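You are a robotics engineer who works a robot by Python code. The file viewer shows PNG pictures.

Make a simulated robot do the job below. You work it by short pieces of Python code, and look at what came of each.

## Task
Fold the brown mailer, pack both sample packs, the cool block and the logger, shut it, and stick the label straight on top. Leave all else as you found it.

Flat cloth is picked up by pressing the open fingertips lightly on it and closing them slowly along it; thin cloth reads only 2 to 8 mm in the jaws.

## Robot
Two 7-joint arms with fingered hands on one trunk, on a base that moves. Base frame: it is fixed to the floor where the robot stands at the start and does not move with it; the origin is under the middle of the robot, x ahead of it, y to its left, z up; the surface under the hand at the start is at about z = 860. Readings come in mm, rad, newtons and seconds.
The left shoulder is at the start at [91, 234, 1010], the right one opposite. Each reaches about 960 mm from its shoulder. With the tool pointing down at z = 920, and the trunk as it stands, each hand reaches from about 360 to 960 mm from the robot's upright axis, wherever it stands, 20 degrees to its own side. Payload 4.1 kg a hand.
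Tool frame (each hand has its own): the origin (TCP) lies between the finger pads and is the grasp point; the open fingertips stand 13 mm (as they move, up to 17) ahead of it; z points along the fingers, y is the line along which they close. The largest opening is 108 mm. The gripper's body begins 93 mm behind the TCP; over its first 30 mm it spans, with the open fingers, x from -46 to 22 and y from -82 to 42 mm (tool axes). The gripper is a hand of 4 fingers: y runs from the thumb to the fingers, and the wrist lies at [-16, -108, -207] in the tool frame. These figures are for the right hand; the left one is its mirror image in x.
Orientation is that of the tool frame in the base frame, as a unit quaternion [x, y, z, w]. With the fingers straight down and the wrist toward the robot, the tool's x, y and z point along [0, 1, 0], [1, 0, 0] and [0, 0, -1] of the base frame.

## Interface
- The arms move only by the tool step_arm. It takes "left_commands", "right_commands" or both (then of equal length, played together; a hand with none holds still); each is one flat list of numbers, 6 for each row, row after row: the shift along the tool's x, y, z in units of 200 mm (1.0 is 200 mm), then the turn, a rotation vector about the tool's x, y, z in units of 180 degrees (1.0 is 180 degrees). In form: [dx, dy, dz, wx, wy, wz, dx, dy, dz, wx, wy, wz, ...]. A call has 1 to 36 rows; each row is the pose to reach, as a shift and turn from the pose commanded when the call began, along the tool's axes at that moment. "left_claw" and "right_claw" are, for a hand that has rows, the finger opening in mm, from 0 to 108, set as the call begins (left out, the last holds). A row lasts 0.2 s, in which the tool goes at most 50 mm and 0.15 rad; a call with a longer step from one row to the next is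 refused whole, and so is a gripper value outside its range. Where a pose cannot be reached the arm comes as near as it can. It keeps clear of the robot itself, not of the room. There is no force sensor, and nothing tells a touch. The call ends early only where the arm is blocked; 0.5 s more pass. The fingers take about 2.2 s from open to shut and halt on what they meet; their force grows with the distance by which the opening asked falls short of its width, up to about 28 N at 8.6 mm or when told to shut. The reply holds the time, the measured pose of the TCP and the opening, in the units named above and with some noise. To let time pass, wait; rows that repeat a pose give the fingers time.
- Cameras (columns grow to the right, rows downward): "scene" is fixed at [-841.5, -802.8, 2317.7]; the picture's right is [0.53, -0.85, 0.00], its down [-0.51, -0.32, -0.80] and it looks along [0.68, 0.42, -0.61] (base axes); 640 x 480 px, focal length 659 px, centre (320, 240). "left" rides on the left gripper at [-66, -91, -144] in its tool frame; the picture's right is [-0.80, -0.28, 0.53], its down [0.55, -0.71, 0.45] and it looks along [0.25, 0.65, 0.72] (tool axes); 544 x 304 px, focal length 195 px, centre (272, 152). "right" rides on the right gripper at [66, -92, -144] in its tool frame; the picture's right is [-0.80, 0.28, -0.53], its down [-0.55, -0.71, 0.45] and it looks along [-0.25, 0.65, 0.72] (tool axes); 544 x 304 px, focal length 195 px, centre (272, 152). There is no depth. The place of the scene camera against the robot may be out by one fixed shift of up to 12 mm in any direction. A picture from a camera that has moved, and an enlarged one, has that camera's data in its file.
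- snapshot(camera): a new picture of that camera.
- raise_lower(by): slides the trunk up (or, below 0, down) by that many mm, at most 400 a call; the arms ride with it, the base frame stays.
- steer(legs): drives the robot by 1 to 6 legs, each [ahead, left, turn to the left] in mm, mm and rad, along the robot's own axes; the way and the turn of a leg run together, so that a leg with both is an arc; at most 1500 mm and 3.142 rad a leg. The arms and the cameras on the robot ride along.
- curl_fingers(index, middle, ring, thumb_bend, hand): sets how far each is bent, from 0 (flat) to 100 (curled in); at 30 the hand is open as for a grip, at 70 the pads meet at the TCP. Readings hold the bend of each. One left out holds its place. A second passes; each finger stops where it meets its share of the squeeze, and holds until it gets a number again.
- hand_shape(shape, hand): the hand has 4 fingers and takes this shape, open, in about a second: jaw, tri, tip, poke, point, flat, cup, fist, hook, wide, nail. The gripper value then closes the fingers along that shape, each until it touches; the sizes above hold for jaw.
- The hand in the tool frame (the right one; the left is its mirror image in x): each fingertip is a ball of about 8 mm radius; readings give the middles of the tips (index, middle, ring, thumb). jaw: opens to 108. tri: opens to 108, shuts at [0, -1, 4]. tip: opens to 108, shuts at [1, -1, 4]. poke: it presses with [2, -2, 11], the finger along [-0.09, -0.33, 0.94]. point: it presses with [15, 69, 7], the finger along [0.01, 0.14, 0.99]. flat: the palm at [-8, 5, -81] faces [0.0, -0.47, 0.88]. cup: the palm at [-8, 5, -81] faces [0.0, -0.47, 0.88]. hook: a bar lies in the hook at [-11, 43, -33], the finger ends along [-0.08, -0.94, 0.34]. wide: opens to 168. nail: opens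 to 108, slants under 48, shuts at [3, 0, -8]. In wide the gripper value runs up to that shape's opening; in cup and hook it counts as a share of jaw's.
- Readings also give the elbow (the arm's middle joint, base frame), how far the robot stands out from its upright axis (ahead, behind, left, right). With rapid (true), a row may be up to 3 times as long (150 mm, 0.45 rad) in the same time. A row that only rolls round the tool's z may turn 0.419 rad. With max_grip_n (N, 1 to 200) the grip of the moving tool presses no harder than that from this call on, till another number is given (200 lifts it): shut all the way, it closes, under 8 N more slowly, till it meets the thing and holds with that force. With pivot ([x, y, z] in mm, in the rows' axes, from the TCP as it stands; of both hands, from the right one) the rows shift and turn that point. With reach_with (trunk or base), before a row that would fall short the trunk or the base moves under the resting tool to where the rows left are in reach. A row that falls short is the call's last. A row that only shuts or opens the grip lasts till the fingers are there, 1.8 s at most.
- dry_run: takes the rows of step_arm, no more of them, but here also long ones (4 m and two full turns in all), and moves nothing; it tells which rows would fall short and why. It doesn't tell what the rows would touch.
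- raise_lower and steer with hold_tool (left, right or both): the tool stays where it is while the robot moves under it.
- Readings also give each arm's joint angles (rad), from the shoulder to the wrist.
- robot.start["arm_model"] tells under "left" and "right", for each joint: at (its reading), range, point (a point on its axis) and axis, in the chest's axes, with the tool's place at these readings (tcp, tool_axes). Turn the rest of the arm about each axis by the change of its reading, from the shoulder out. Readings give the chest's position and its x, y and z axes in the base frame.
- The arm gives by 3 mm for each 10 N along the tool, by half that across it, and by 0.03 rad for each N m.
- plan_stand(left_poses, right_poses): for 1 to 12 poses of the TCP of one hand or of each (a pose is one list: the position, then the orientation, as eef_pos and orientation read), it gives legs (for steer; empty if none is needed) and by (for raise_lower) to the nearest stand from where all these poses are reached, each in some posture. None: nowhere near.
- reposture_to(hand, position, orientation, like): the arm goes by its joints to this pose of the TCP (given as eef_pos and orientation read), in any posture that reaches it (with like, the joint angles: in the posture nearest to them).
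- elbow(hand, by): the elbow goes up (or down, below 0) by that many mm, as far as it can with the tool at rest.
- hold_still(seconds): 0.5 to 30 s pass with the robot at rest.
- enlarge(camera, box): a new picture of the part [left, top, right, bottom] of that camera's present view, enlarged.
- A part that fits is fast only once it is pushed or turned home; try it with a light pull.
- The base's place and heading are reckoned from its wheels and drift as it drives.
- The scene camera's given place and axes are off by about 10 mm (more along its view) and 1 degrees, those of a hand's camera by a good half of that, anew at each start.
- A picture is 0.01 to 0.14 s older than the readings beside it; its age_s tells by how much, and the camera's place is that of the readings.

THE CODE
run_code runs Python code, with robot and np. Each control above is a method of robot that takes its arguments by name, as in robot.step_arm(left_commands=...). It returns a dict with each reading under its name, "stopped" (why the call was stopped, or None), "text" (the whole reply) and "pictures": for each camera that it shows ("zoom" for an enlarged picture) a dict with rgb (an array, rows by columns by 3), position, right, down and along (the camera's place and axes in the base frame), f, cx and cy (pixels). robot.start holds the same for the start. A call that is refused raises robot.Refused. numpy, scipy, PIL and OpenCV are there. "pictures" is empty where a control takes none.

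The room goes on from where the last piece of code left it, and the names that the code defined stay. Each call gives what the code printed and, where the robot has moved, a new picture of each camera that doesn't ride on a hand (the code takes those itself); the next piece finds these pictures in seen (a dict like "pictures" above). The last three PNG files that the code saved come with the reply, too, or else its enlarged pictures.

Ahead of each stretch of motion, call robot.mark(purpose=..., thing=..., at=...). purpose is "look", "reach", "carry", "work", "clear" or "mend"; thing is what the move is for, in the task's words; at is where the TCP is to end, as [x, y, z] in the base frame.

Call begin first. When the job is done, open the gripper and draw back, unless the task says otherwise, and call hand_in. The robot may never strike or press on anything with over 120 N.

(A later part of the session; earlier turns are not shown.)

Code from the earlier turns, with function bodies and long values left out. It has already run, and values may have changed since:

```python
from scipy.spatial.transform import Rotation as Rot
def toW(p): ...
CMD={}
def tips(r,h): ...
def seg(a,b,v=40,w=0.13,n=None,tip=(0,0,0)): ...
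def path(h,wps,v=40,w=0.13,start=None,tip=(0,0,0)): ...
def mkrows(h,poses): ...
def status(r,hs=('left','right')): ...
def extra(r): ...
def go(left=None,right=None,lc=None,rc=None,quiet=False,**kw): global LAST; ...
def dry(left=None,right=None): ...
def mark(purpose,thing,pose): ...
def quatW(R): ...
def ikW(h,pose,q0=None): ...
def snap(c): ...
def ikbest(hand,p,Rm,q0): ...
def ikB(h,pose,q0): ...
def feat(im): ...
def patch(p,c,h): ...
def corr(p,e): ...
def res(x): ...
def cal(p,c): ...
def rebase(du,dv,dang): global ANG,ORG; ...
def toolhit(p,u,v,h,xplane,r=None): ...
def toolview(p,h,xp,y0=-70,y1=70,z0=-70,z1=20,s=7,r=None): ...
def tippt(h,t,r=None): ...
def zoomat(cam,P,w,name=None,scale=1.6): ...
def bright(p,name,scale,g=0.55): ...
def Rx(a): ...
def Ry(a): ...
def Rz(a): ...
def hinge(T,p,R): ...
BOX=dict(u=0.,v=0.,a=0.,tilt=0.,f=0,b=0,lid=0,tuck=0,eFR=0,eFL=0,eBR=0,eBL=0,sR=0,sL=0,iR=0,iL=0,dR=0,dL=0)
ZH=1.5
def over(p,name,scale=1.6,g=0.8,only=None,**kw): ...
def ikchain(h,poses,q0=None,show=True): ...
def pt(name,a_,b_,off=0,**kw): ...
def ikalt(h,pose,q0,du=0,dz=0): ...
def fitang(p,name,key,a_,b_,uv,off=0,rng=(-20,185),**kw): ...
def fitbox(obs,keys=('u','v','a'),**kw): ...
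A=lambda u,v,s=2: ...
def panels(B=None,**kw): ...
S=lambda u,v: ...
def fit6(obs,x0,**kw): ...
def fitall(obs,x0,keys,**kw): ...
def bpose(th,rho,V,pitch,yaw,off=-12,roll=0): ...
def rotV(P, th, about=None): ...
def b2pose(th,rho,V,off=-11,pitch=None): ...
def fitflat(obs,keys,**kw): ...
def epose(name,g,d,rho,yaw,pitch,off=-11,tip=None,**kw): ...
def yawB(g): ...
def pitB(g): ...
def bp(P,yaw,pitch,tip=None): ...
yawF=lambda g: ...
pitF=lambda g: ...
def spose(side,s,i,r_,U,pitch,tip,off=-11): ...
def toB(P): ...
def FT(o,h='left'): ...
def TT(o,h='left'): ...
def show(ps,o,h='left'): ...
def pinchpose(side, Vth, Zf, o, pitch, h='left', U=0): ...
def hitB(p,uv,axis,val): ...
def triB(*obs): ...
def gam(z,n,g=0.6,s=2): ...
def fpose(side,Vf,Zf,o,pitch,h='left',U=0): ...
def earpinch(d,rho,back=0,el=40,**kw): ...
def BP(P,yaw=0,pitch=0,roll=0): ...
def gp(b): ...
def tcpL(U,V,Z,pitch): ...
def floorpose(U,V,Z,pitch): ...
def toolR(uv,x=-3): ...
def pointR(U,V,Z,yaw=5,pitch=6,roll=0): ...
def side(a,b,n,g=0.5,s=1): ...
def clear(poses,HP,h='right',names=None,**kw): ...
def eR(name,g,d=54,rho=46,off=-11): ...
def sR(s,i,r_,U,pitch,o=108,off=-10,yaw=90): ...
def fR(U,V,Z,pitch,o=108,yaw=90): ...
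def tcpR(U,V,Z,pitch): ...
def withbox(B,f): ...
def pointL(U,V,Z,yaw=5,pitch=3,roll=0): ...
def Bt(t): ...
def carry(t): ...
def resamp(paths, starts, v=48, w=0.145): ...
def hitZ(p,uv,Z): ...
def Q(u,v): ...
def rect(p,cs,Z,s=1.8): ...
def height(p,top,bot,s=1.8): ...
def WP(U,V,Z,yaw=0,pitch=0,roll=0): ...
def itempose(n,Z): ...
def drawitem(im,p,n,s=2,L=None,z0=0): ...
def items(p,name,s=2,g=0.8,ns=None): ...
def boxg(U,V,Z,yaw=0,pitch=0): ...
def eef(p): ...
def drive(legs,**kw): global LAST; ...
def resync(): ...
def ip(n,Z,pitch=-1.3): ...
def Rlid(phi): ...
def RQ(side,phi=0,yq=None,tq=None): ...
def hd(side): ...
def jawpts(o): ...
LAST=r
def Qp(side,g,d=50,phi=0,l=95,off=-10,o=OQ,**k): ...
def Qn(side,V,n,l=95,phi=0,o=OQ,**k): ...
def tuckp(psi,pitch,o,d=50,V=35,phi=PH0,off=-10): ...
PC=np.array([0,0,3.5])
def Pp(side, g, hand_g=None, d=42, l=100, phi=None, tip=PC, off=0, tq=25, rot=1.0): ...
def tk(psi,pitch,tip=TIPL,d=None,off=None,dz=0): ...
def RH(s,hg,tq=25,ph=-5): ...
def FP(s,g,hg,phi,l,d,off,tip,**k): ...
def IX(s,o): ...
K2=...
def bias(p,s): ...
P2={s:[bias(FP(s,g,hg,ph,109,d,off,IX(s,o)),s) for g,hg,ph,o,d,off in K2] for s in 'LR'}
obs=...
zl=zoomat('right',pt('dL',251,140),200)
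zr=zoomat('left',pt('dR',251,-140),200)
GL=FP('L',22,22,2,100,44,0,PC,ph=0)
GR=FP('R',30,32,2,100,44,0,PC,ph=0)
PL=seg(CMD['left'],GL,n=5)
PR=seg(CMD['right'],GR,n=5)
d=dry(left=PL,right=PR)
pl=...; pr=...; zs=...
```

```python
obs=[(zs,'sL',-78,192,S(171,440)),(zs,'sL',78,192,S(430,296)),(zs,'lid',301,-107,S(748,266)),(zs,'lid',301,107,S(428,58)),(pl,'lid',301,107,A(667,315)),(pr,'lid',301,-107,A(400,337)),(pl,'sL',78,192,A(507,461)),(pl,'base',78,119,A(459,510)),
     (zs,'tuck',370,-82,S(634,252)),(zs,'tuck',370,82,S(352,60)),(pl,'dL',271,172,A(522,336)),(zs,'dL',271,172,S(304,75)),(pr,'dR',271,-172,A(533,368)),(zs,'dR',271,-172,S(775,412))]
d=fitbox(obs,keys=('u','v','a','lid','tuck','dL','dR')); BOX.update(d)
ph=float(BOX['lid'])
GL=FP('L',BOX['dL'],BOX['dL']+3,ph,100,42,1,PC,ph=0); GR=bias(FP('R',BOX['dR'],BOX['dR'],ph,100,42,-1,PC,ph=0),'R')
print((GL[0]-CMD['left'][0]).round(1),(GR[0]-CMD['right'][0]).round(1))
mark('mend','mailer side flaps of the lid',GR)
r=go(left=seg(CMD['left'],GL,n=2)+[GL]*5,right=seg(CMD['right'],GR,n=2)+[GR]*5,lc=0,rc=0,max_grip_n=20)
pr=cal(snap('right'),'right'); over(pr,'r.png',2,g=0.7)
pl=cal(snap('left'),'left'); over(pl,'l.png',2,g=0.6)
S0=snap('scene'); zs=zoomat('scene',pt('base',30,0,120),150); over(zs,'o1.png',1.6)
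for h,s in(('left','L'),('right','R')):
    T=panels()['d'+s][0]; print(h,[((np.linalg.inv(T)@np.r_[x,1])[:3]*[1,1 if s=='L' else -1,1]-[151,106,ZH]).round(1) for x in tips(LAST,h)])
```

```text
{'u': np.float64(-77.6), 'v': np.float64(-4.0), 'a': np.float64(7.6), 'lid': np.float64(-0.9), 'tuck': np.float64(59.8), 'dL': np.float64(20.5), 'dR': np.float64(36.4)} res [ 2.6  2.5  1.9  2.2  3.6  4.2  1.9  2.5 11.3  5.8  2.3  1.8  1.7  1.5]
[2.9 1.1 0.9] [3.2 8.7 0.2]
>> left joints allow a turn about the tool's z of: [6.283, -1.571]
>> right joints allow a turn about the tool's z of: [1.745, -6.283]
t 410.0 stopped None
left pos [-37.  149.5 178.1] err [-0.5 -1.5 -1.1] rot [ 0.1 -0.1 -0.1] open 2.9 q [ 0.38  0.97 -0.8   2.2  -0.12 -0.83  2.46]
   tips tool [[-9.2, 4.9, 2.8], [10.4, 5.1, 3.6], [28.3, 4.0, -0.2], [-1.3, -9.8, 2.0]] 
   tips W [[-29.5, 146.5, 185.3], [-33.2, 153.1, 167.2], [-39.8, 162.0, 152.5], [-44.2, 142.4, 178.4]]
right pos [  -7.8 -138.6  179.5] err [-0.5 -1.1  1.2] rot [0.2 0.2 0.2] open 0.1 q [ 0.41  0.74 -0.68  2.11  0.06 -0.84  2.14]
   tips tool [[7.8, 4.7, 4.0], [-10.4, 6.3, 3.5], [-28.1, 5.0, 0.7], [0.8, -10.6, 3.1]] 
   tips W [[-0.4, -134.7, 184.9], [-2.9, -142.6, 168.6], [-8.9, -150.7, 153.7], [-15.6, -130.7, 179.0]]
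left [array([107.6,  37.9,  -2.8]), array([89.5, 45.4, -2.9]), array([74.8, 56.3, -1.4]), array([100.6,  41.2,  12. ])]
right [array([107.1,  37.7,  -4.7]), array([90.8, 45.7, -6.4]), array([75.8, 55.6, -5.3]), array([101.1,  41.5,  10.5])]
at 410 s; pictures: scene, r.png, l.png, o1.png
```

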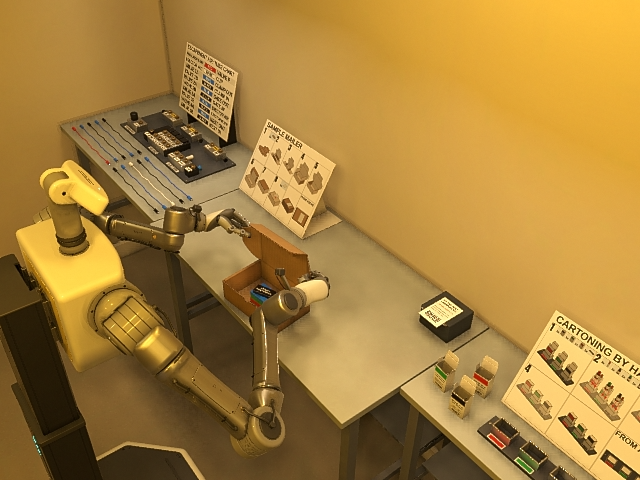

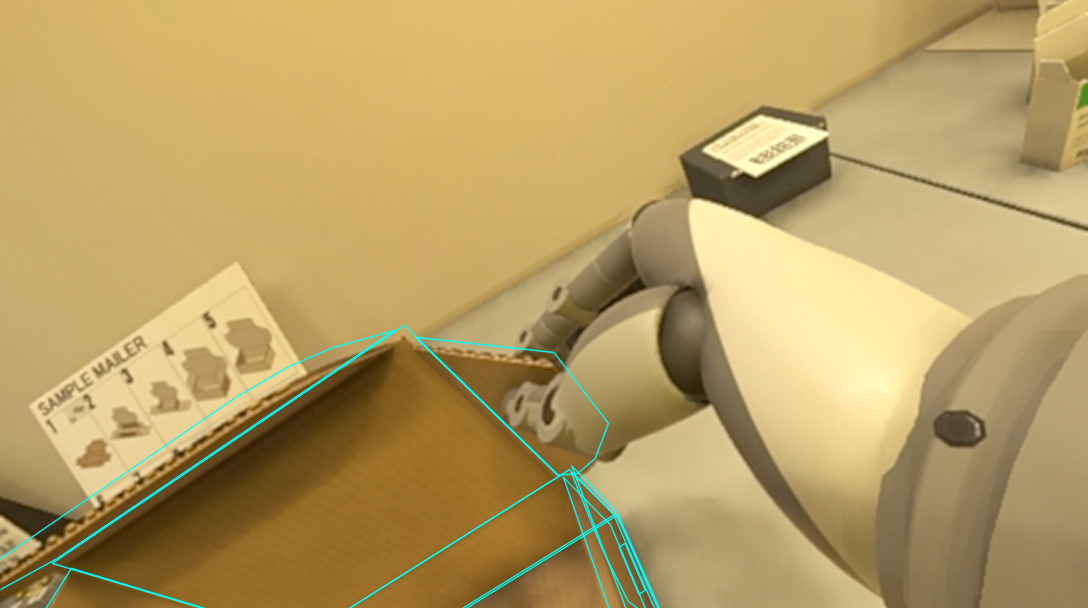

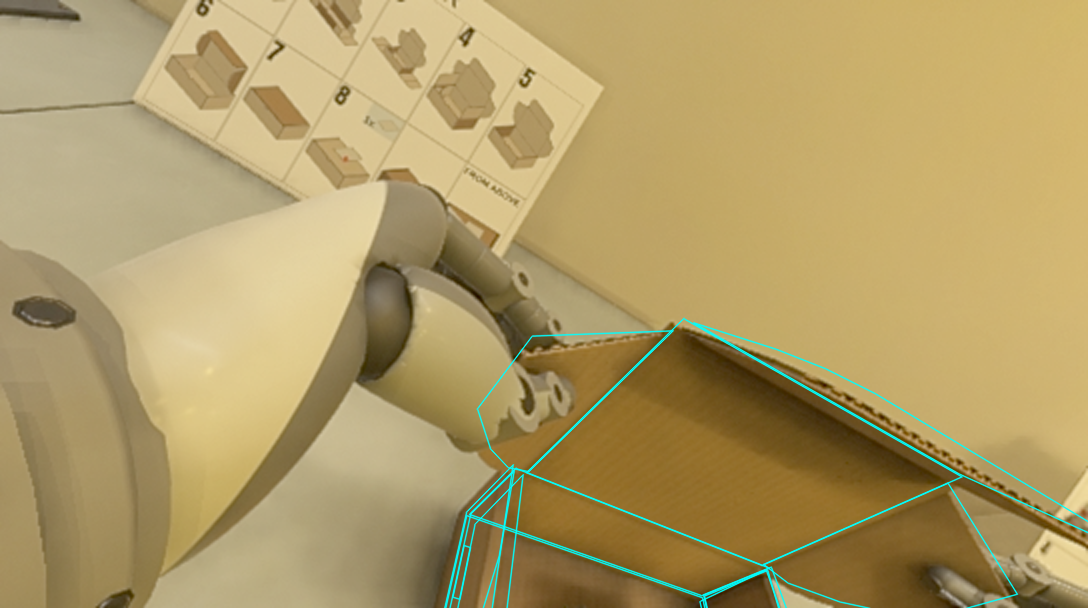

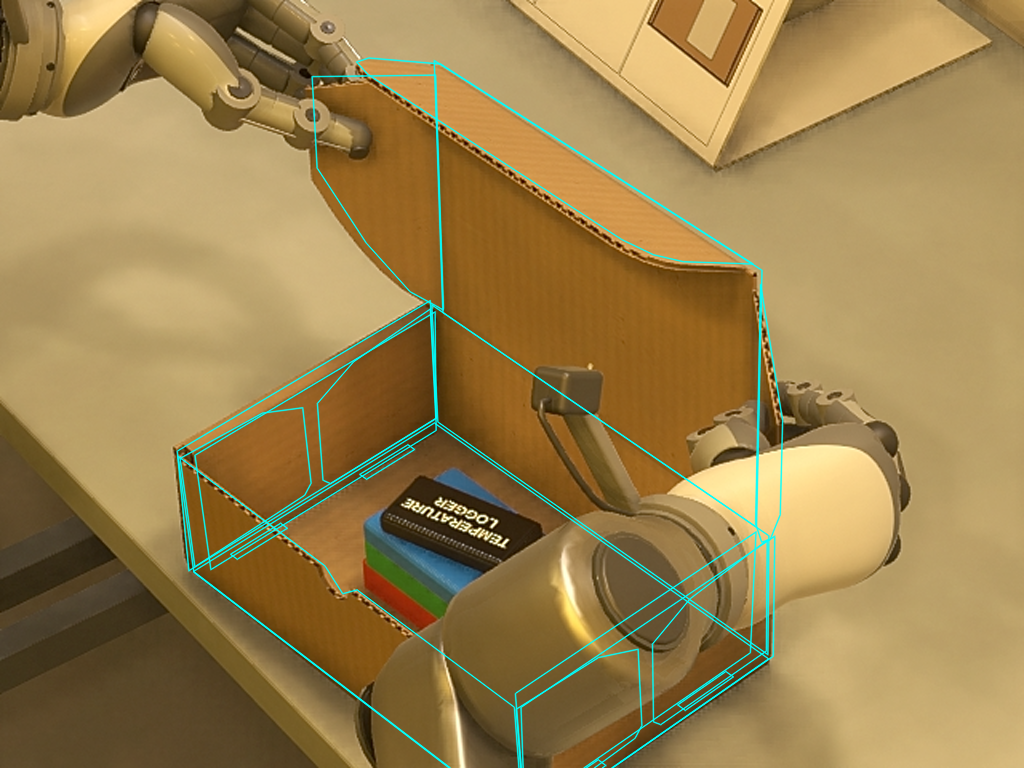

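```python
import inspect
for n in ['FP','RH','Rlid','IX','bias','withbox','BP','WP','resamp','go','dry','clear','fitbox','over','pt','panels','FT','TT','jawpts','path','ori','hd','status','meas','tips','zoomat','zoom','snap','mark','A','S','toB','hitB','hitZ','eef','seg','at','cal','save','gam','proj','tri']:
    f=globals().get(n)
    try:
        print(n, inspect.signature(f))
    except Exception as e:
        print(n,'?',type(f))
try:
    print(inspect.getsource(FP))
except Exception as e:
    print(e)
print(BOX)
print(PC)
status()
```

```text
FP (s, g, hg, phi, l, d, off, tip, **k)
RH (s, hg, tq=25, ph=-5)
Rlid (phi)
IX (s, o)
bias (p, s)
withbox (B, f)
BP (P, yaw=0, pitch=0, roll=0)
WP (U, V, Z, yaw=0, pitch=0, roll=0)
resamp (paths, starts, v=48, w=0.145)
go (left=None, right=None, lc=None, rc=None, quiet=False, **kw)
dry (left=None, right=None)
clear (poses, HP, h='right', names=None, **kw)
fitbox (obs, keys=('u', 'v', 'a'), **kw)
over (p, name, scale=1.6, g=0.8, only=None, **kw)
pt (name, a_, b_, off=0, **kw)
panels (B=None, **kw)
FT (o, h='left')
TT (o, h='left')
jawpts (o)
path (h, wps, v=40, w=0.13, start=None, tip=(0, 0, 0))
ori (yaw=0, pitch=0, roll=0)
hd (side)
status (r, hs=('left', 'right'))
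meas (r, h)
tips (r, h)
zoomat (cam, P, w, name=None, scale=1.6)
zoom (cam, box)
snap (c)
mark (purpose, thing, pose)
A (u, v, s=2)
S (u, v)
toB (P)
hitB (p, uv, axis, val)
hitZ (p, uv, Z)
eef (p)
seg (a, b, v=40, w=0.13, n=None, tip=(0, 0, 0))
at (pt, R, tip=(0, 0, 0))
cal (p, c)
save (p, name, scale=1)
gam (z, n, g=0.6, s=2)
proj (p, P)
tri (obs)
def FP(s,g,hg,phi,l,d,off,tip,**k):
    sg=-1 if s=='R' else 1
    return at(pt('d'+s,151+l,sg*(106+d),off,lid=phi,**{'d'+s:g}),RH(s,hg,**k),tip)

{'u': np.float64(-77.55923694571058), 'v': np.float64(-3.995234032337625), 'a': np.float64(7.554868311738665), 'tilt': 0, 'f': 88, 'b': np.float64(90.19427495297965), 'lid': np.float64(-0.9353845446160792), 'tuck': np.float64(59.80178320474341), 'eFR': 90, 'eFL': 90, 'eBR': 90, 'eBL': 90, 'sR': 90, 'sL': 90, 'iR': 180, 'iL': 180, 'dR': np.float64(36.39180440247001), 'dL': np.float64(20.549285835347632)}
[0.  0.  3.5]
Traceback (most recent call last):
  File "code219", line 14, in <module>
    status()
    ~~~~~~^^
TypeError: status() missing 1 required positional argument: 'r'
at 410 s; pictures: none, as the robot has not moved
```

```python
S0=snap('scene')
Zs=zoomat('scene',np.array([-60,0,90.]),170); over(Zs,'s.png',1.6)
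pl=cal(snap('left'),'left'); over(pl,'l.png',2)
pr=cal(snap('right'),'right'); over(pr,'r.png',2)
```

```text
at 410 s; pictures: s.png, l.png, r.png
```

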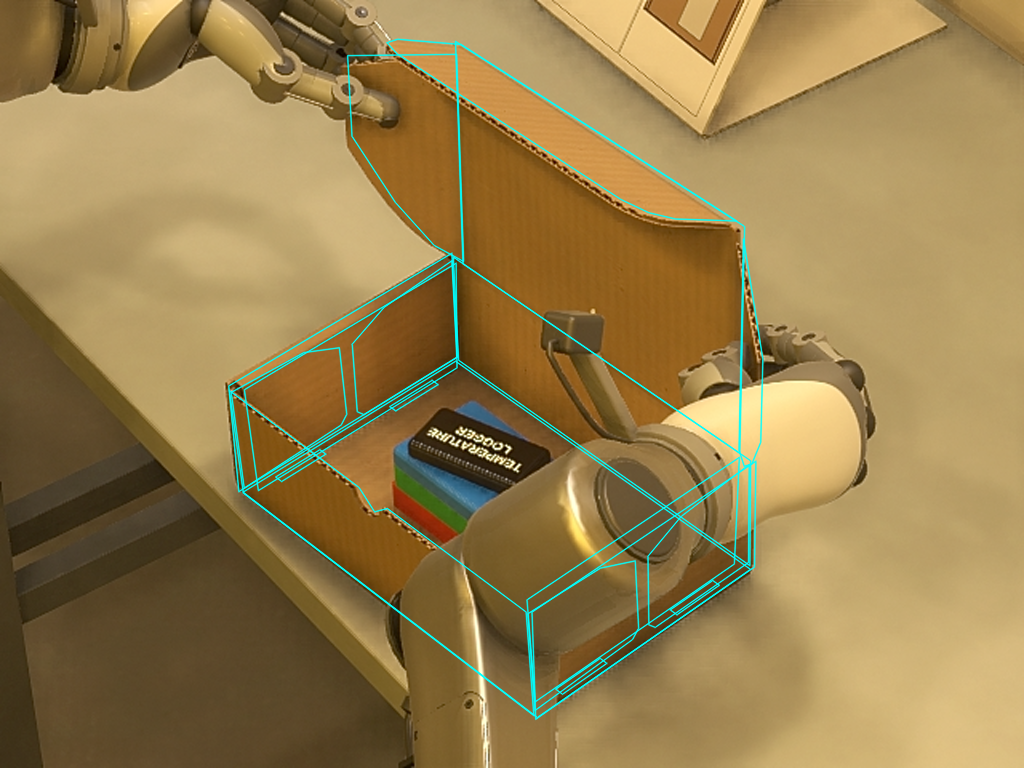

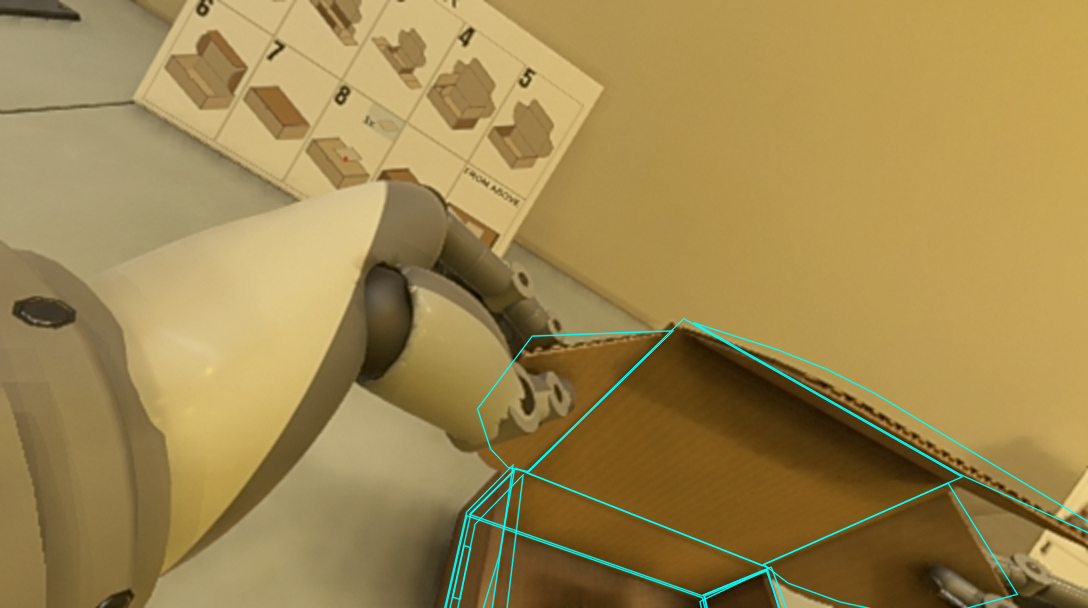

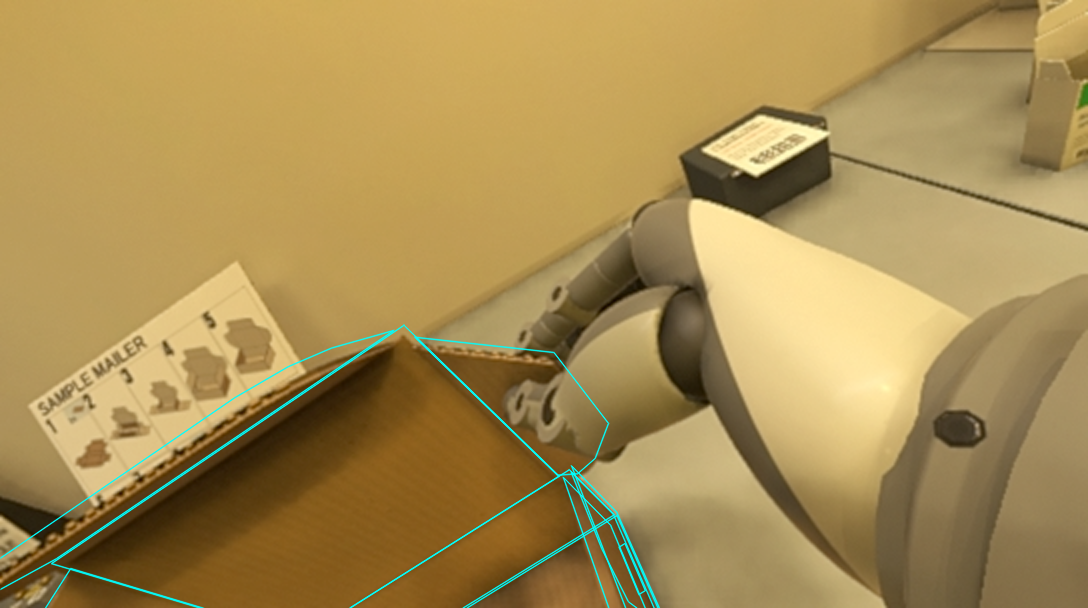

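```python
r=robot.dry_run(left_commands=[0]*6,right_commands=[0]*6); print(r['text'][:1500])
B0={k:float(BOX[k]) for k in('u','v','a')}; B1=dict(u=-26,v=-4,a=0)
def Bt(f): return {k:B0[k]+(B1[k]-B0[k])*f for k in B0}
def pinchpose(s,B,g,hg,phi,ph,l=100,d=42):
    p=withbox(B,lambda:FP(s,g,hg,phi,l,d,1 if s=='L' else -1,PC,ph=ph))
    return bias(p,'R') if s=='R' else p
for phi,ph in((0,0),(20,20),(30,30),(35,35),(40,40),(45,45),(40,30),(45,30),(45,20),(50,30)):
    for s in 'R':
        p=pinchpose(s,B1,100,66,phi,ph)
        c=withbox(B1,lambda:clear([p],jawpts(2),h=hd(s),lid=phi,dR=100,dL=100,tuck=62))
        wr=p[0]+p[1]@np.array([-16,-108,-207])
        print(phi,ph,s,p[0].round(),'wrist',wr.round(),c)
```

```text
every row is in reach
left fingertips at the last pose, as now bent (base frame): [[488.0, 276.0, 1046.0], [487.0, 283.0, 1028.0], [485.0, 294.0, 1013.0], [474.0, 278.0, 1039.0]]
right fingertips at the last pose, as now bent (base frame): [[421.0, 2.0, 1046.0], [415.0, -6.0, 1029.0], [408.0, -12.0, 1014.0], [409.0, 9.0, 1039.0]]
0 0 R [   5. -104.  178.] wrist [-217.  -84.  251.] {'dR': (-6.3, 0, 0)}
20 20 R [ -27. -104.  156.] wrist [-260.  -84.  149.] {'dR': (-6.2, 0, 0)}
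30 30 R [ -40. -104.  142.] wrist [-268.  -84.   94.] {'dR': (-6.2, 0, 0)}
35 35 R [ -45. -104.  134.] wrist [-268.  -84.   66.] {'f': (20.3, 0, 11), 'dR': (-6.2, 0, 0), 'sR': (21.1, 0, 2), 'iR': (20.9, 0, 2), 'table': (14.5, 0, 17)}
40 40 R [ -50. -104.  125.] wrist [-266.  -84.   39.] {'f': (6.8, 0, 11), 'eFR': (22.3, 0, 2), 'dR': (-6.2, 0, 0), 'sR': (13.6, 0, 2), 'iR': (13.3, 0, 2), 'table': (-13.2, 0, 17)}
45 45 R [ -54. -104.  116.] wrist [-262.  -84.   11.] {'f': (-6.5, 0, 11), 'eFR': (14.4, 0, 2), 'dR': (-6.2, 0, 0), 'sR': (6.0, 0, 2), 'iR': (5.5, 0, 2), 'table': (-40.6, 0, 17)}
40 30 R [ -50. -104.  126.] wrist [-278.  -84.   78.] {'f': (18.1, 0, 11), 'lid': (24.7, 0, 0), 'eFR': (19.6, 0, 2), 'dR': (-6.4, 0, 0), 'sR': (12.7, 0, 2), 'iR': (12.4, 0, 2)}
45 30 R [ -54. -104.  117.] wrist [-282.  -84.   70.] {'f': (10.8, 0, 11), 'lid': (24.2, 0, 0), 'eFR': (10.2, 0, 2), 'dR': (-6.5, 0, 0), 'sR': (4.4, 0, 2), 'iR': (3.9, 0, 2), 'table': (17.7, 0, 17)}
45 20 R [ -54. -104.  118.] wrist [-287.  -84.  111.] {'f': (22.2, 0, 11), 'lid': (23.4, 0, 0), 'eFR': (8.7, 0, 2), 'dR': (-6.6, 0, 0), 'sR': (4.3, 0, 2), 'iR': (3.8, 0, 2)}
50 30 R [ -57. -104.  108.] wrist [-285.  -84.   61.] {'f': (4.6, 0, 11), 'lid': (23.8, 0, 0), 'eFR': (0.9, 0, 2), 'dR': (-6.6, 0, 0), 'sR': (-3.2, 0, 2), 'iR': (-4.4, 0, 2), 'table': (8.8, 0, 17)}
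at 410 s; pictures: scene
```

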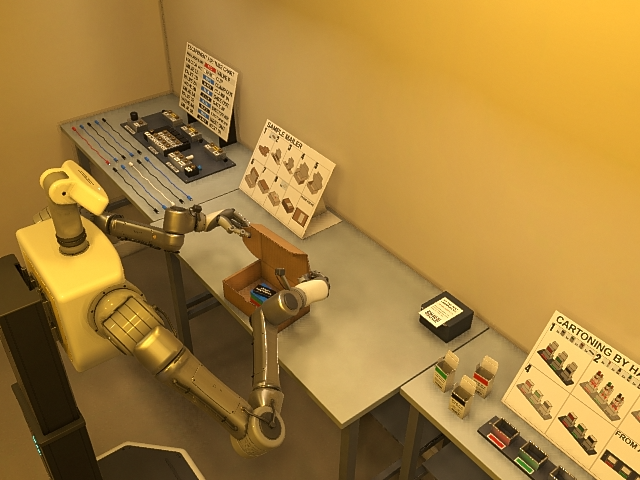

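```python
def hgof(g,g0,h0):
    return np.interp(g,[g0,50,100],[h0,50,66])
def stage1(s,t):
    g0,h0=(20.5,23.5) if s=='L' else (36.4,36.4)
    g=g0+(100-g0)*t
    return pinchpose(s,Bt(t),g,hgof(g,g0,h0),-0.9*(1-t),0)
for s in 'LR':
    p=stage1(s,0); print(s,(p[0]-CMD[hd(s)][0]).round(1),np.degrees(Rot.from_matrix(p[1]@CMD[hd(s)][1].T).as_rotvec()).round(1))
ts=np.linspace(0,1,17)[1:]
PL=[stage1('L',t) for t in ts]; PR=[stage1('R',t) for t in ts]
PL2=[pinchpose('L',B1,100,66,f,f*0.7) for f in np.linspace(5,40,8)]; PR2=[pinchpose('R',B1,100,66,f,f*0.7) for f in np.linspace(5,40,8)]
d=dry(PL+PL2,PR+PR2)
```

```text
L [-0.  0. -0.] [ 0.  0. -0.]
R [-0.1 -0.  -0. ] [ 0. -0. -0.]
dry: every row is in reach
left fingertips at the last pose, as now bent (base frame): [[456.0, 234.0, 996.0], [459.0, 236.0, 978.0], [459.0, 241.0, 960.0], [447.0, 226.0, 986.0]]
right fingertips at the last pose, as now bent (base frame): [[387.0, 44.0, 997.0], [387.0, 38.0, 978.0], [384.0, 35.0, 961.0], [386.0, 55.0, 986.0]]
at 410 s; pictures: scene
```

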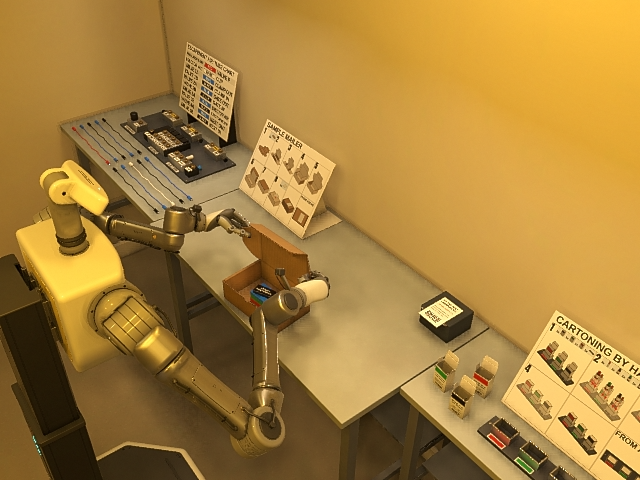

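```python
mark('work','lid side flaps of the mailer',PR[10])
r=go(left=PL[:11],right=PR[:11],max_grip_n=20)
BOX.update(Bt(11/16)); BOX.update(dL=20.5+79.5*11/16,dR=36.4+63.6*11/16,lid=0)
S0=snap('scene')
Zs=zoomat('scene',np.array([-40,0,90.]),170); over(Zs,'s.png',1.6)
pl=cal(snap('left'),'left'); over(pl,'l.png',2)
pr=cal(snap('right'),'right'); over(pr,'r.png',2)
```

```text
>> left joints allow a turn about the tool's z of: [4.363, -1.222]
>> right joints allow a turn about the tool's z of: [1.222, -4.538]
t 412.9 stopped None
left pos [-15.8 118.8 181.7] err [-1.3  3.2  2.7] rot [ 0.4 -0.1  0.7] open 1.6 q [ 0.49  0.54 -0.88  2.11 -0.44 -1.55  2.52]
   tips tool [[-5.1, 5.6, 3.2], [9.9, 3.6, 3.6], [26.9, 0.6, -0.5], [-1.2, -8.8, 1.2]] 
   tips W [[-8.6, 121.3, 185.0], [-14.8, 122.5, 171.2], [-25.8, 125.3, 157.6], [-18.6, 110.4, 182.2]]
right pos [  -7.5 -120.9  181. ] err [-2.3 -3.5  3. ] rot [-0.   0.1 -0.5] open 0.2 q [ 0.41  0.37 -0.73  2.05 -0.47 -1.4   2.3 ]
   tips tool [[8.5, 5.5, 3.9], [-9.5, 5.1, 1.8], [-28.0, 2.2, -1.2], [1.0, -8.2, 3.6]] 
   tips W [[1.5, -121.7, 187.0], [-6.8, -126.5, 171.6], [-17.3, -129.7, 156.2], [-8.7, -112.0, 180.4]]
at 413 s; pictures: scene, s.png, l.png, r.png
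```

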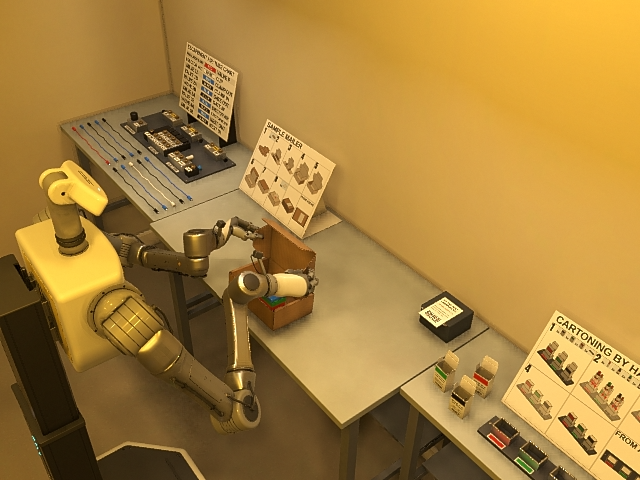

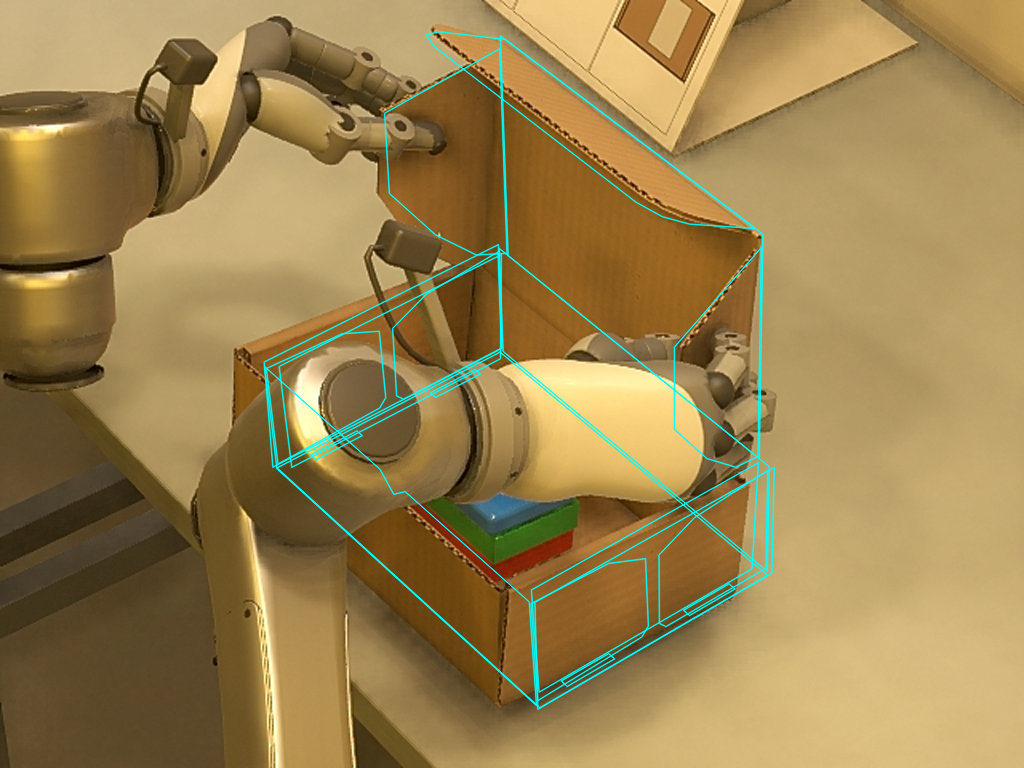

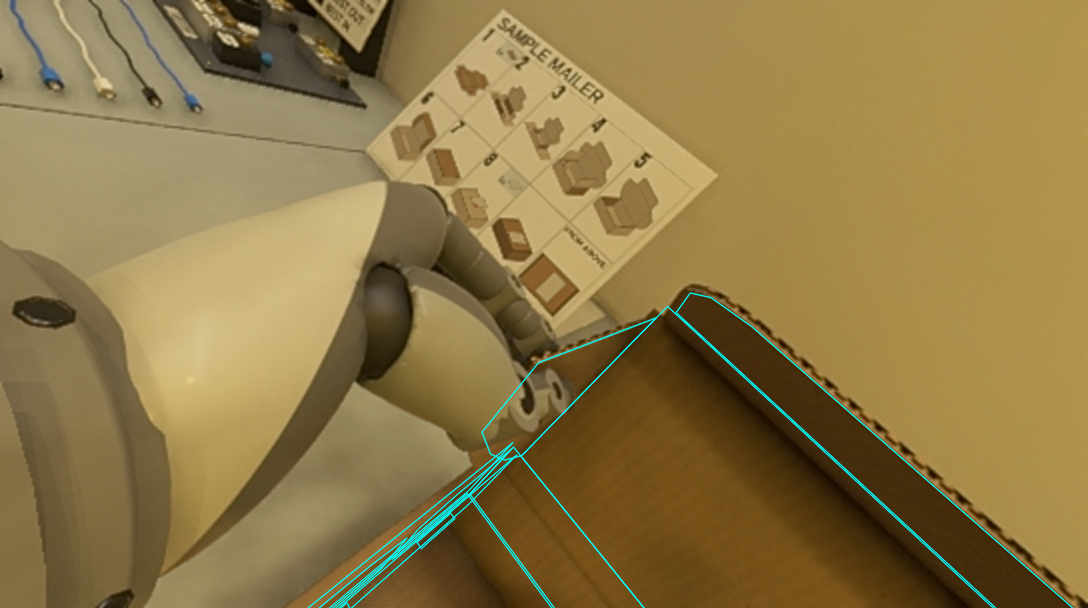

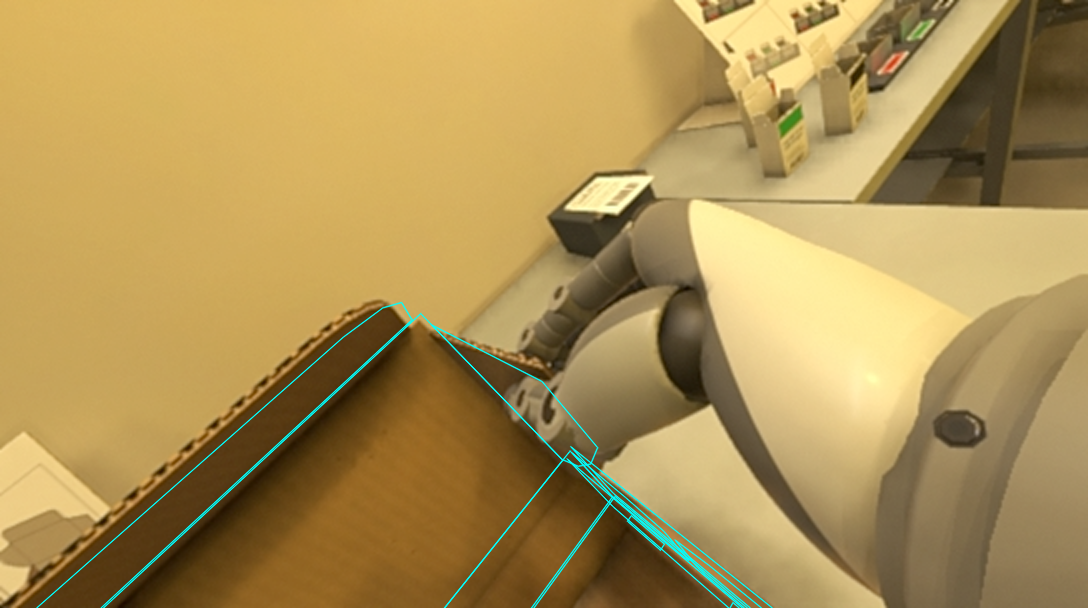

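```python
obs=[(Zs,'sL',-78,192,S(238,349)),(Zs,'sR',-78,-192,S(505,588)),(Zs,'sR',-78,-116.5,S(503,703)),(Zs,'sR',78,-116.5,S(742,566)),
(Zs,'lid',301,-107,S(757,237)),(pl,'lid',301,107,A(668,312)),(pr,'lid',301,-107,A(420,320)),(pl,'dL',271,172,A(535,360)),(pr,'dR',271,-172,A(548,372)),(Zs,'dL',271,172,S(385,110)),(Zs,'dR',271,-172,S(680,345)),(Zs,'tuck',364,96,S(433,30))]
fb=fitbox(obs,('u','v','a','lid','dL','dR','tuck'))
BOX.update(fb)
over(Zs,'s.png',1.6);over(pl,'l.png',2);over(pr,'r.png',2)
for s in 'LR':
    T=panels()['d'+s][0]; tp=tips(r,hd(s)); print(s,((tp-T[:3,3])@T[:3,:3]-[151,106 if s=='L' else -106,ZH]).round(1).tolist())
```

```text
{'u': np.float64(-49.7), 'v': np.float64(3.1), 'a': np.float64(0.4), 'lid': np.float64(-3.2), 'dL': np.float64(79.8), 'dR': np.float64(68.6), 'tuck': np.float64(61.9)} res [7.2 5.7 2.2 5.9 4.  7.3 2.1 4.3 1.  2.3 2.  4.5]
L [[105.6, 40.9, -3.7], [91.5, 46.5, -4.0], [77.3, 57.1, -5.0], [102.3, 48.7, 8.7]]
R [[108.1, -35.9, -5.5], [92.2, -44.6, -7.1], [76.2, -54.8, -6.5], [100.9, -41.5, 7.2]]
at 413 s; pictures: s.png, l.png, r.png
```

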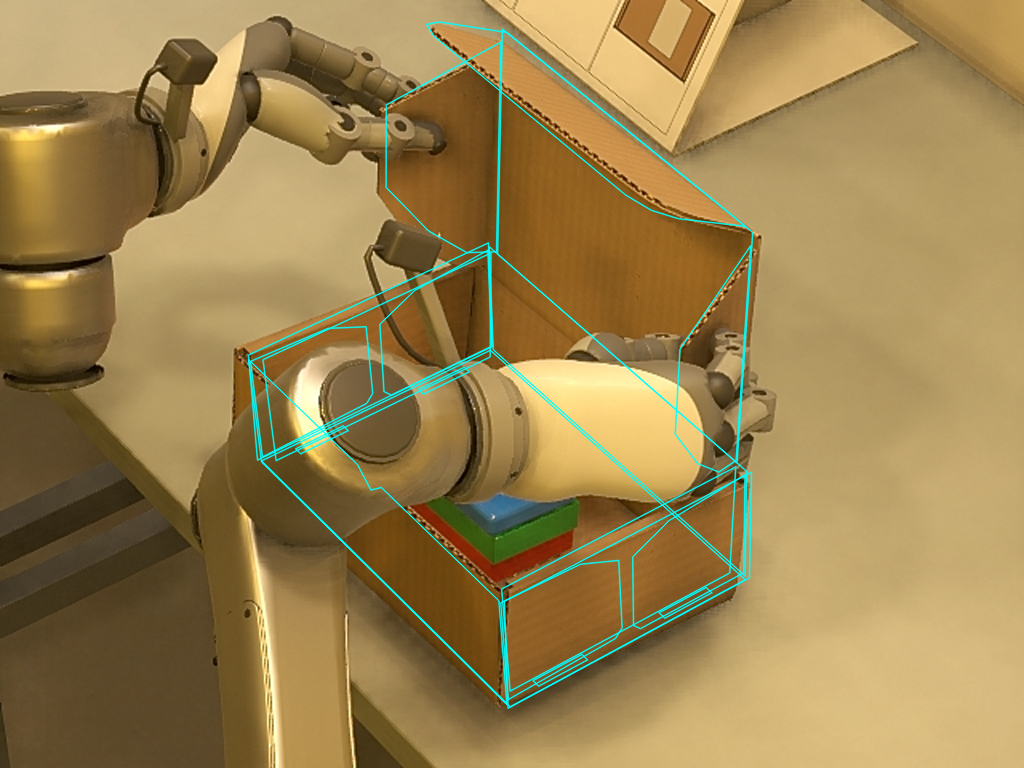

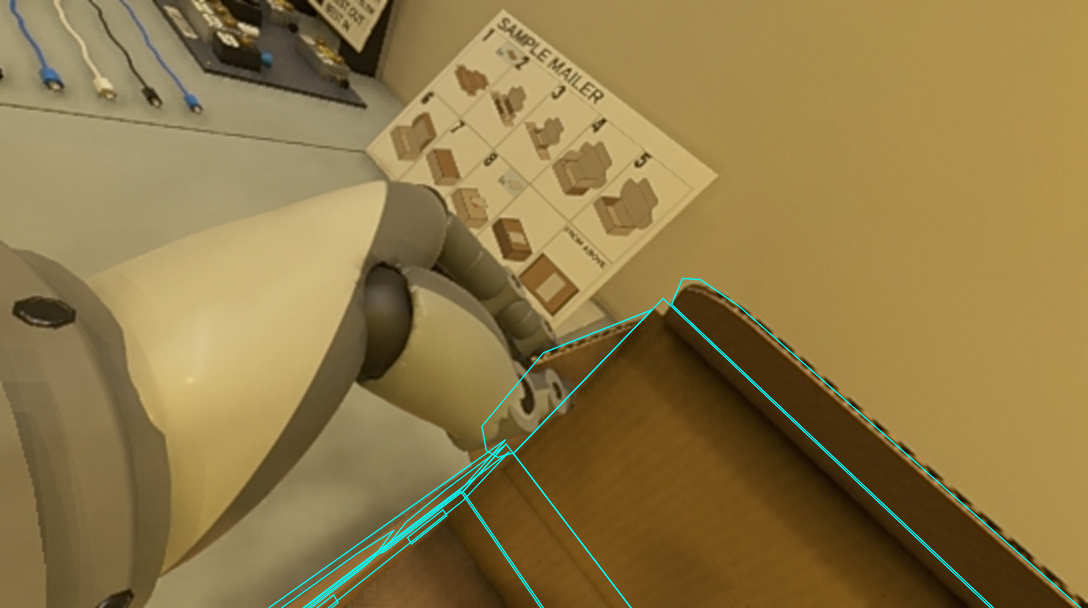

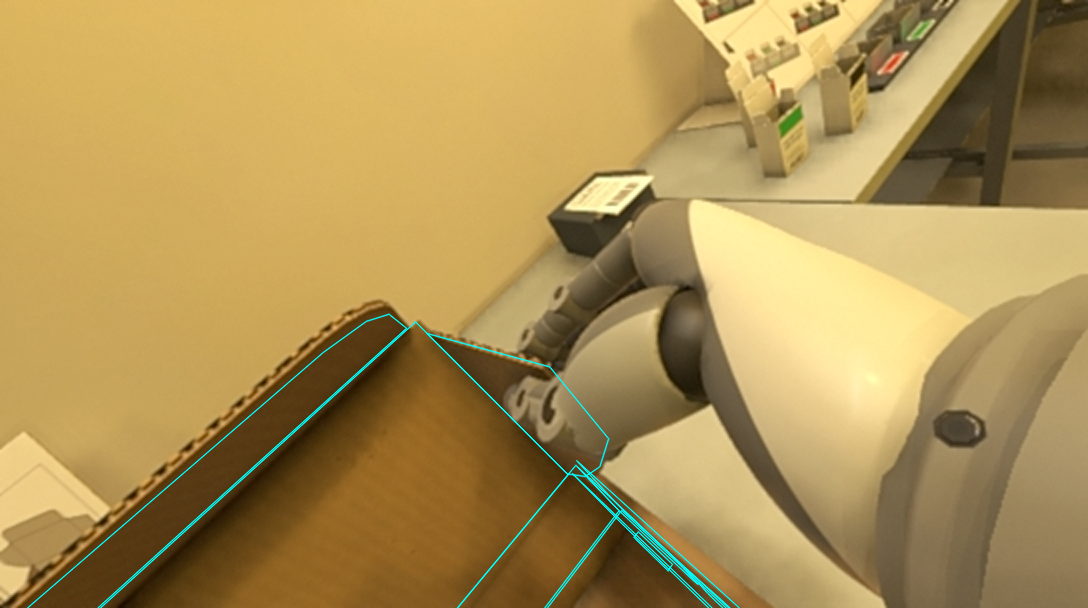

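```python
Z1=zoomat('scene',pt('sR',0,-150),90); gam(Z1,'a.png',0.7,1.6)
Z2=zoomat('scene',pt('sL',20,192),90); gam(Z2,'b.png',0.7,1.6)
gam(Zs,'c.png',0.7,1.6)
```

```text
at 413 s; pictures: a.png, b.png, c.png
```

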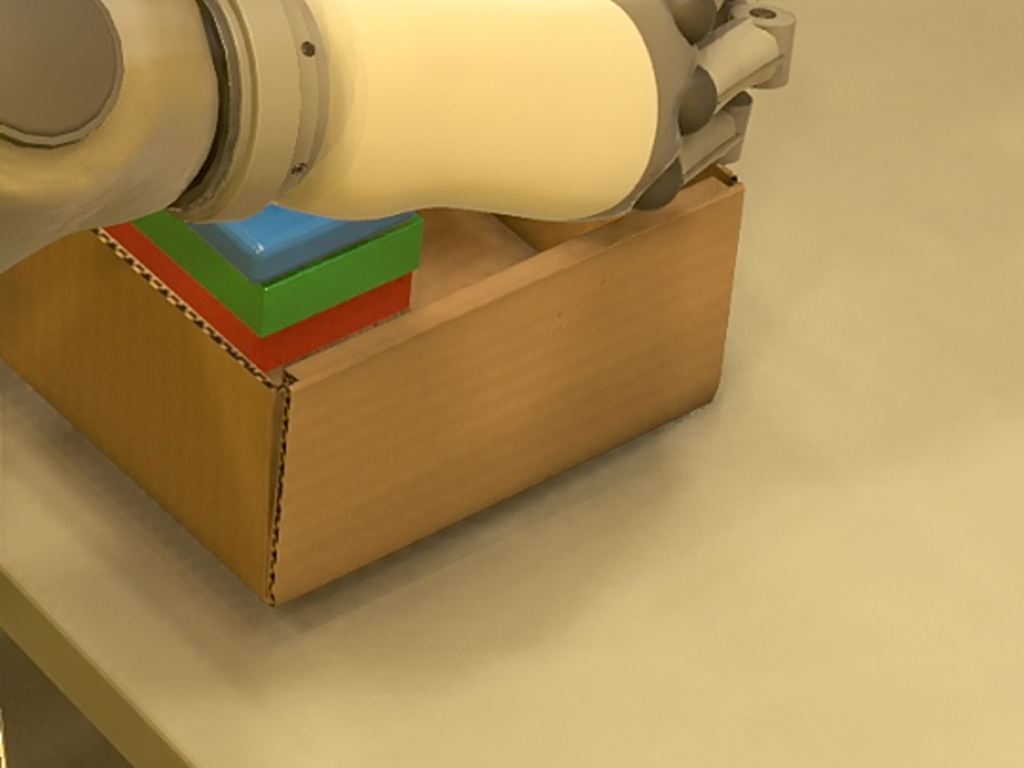

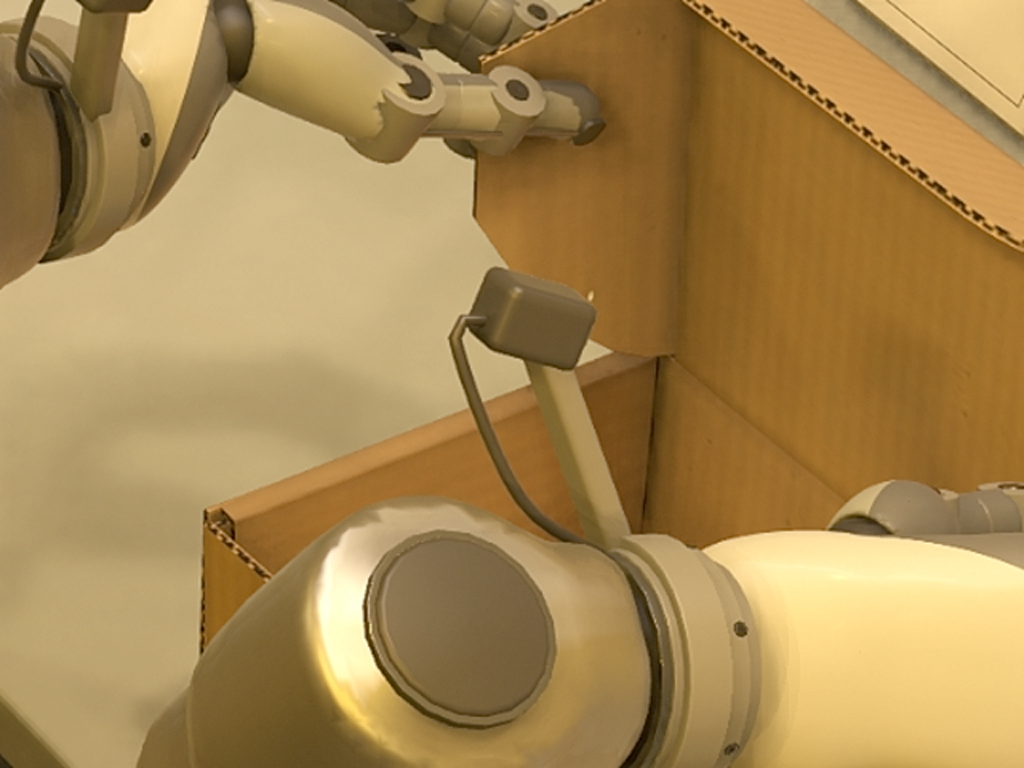

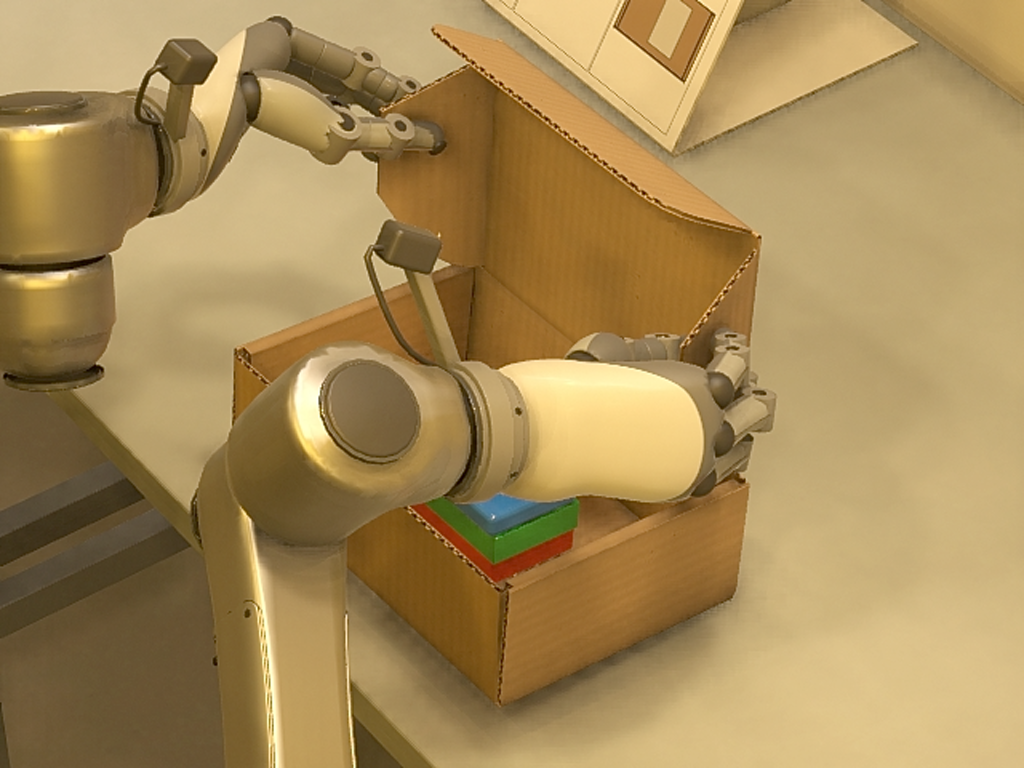

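```python
src_pan=inspect.getsource(panels)
src2=src_pan.replace("    o={}; HZ=","    T=hinge(T,[77,0,0],Ry(B.get('rk',0)))\n    o={}; HZ=")
exec(src2); BOX['rk']=0
obs=[(Zs,'sL',-78,192,S(236,349)),(Z1,'sR',-78,-192,S(289,383)),(Z1,'sR',-78,-116.5,S(274,602)),(Z1,'sR',78,-116.5,S(715,398)),(Z1,'sR',78,-192,S(743,185)),(Z2,'b',151,110,S(668,356)),
(Zs,'lid',301,-107,S(757,237)),(pl,'lid',301,107,A(668,312)),(pr,'lid',301,-107,A(420,320)),(pl,'dL',271,172,A(535,360)),(pr,'dR',271,-172,A(548,372)),(Z2,'dL',271,172,S(482,60)),(Z2,'dL',217,172,S(475,216)),(Zs,'dR',271,-172,S(680,345)),(Zs,'tuck',364,96,S(433,30))]
fb=fitbox(obs,('u','v','a','rk','lid','dL','dR','tuck'))
BOX.update(fb)
over(Zs,'s.png',1.6);over(pl,'l.png',2);over(pr,'r.png',2)
for s in 'LR':
    T=panels()['d'+s][0]; tp=tips(r,hd(s)); print(s,((tp-T[:3,3])@T[:3,:3]-[151,106 if s=='L' else -106,ZH]).round(1).tolist())
```

```text
{'u': np.float64(-67.8), 'v': np.float64(-5.9), 'a': np.float64(2.4), 'rk': np.float64(7.0), 'lid': np.float64(1.2), 'dL': np.float64(74.4), 'dR': np.float64(75.2), 'tuck': np.float64(59.3)} res [2.2 0.2 1.4 1.3 1.3 0.5 1.4 1.7 3.2 2.5 2.3 1.5 1.3 2.  2. ]
L [[105.4, 35.1, -8.5], [91.1, 40.1, -8.6], [76.4, 50.0, -9.2], [101.6, 42.0, 4.4]]
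R [[107.4, -33.7, -3.2], [91.2, -41.5, -5.7], [74.8, -51.0, -6.0], [99.8, -39.9, 9.0]]
at 413 s; pictures: s.png, l.png, r.png
```

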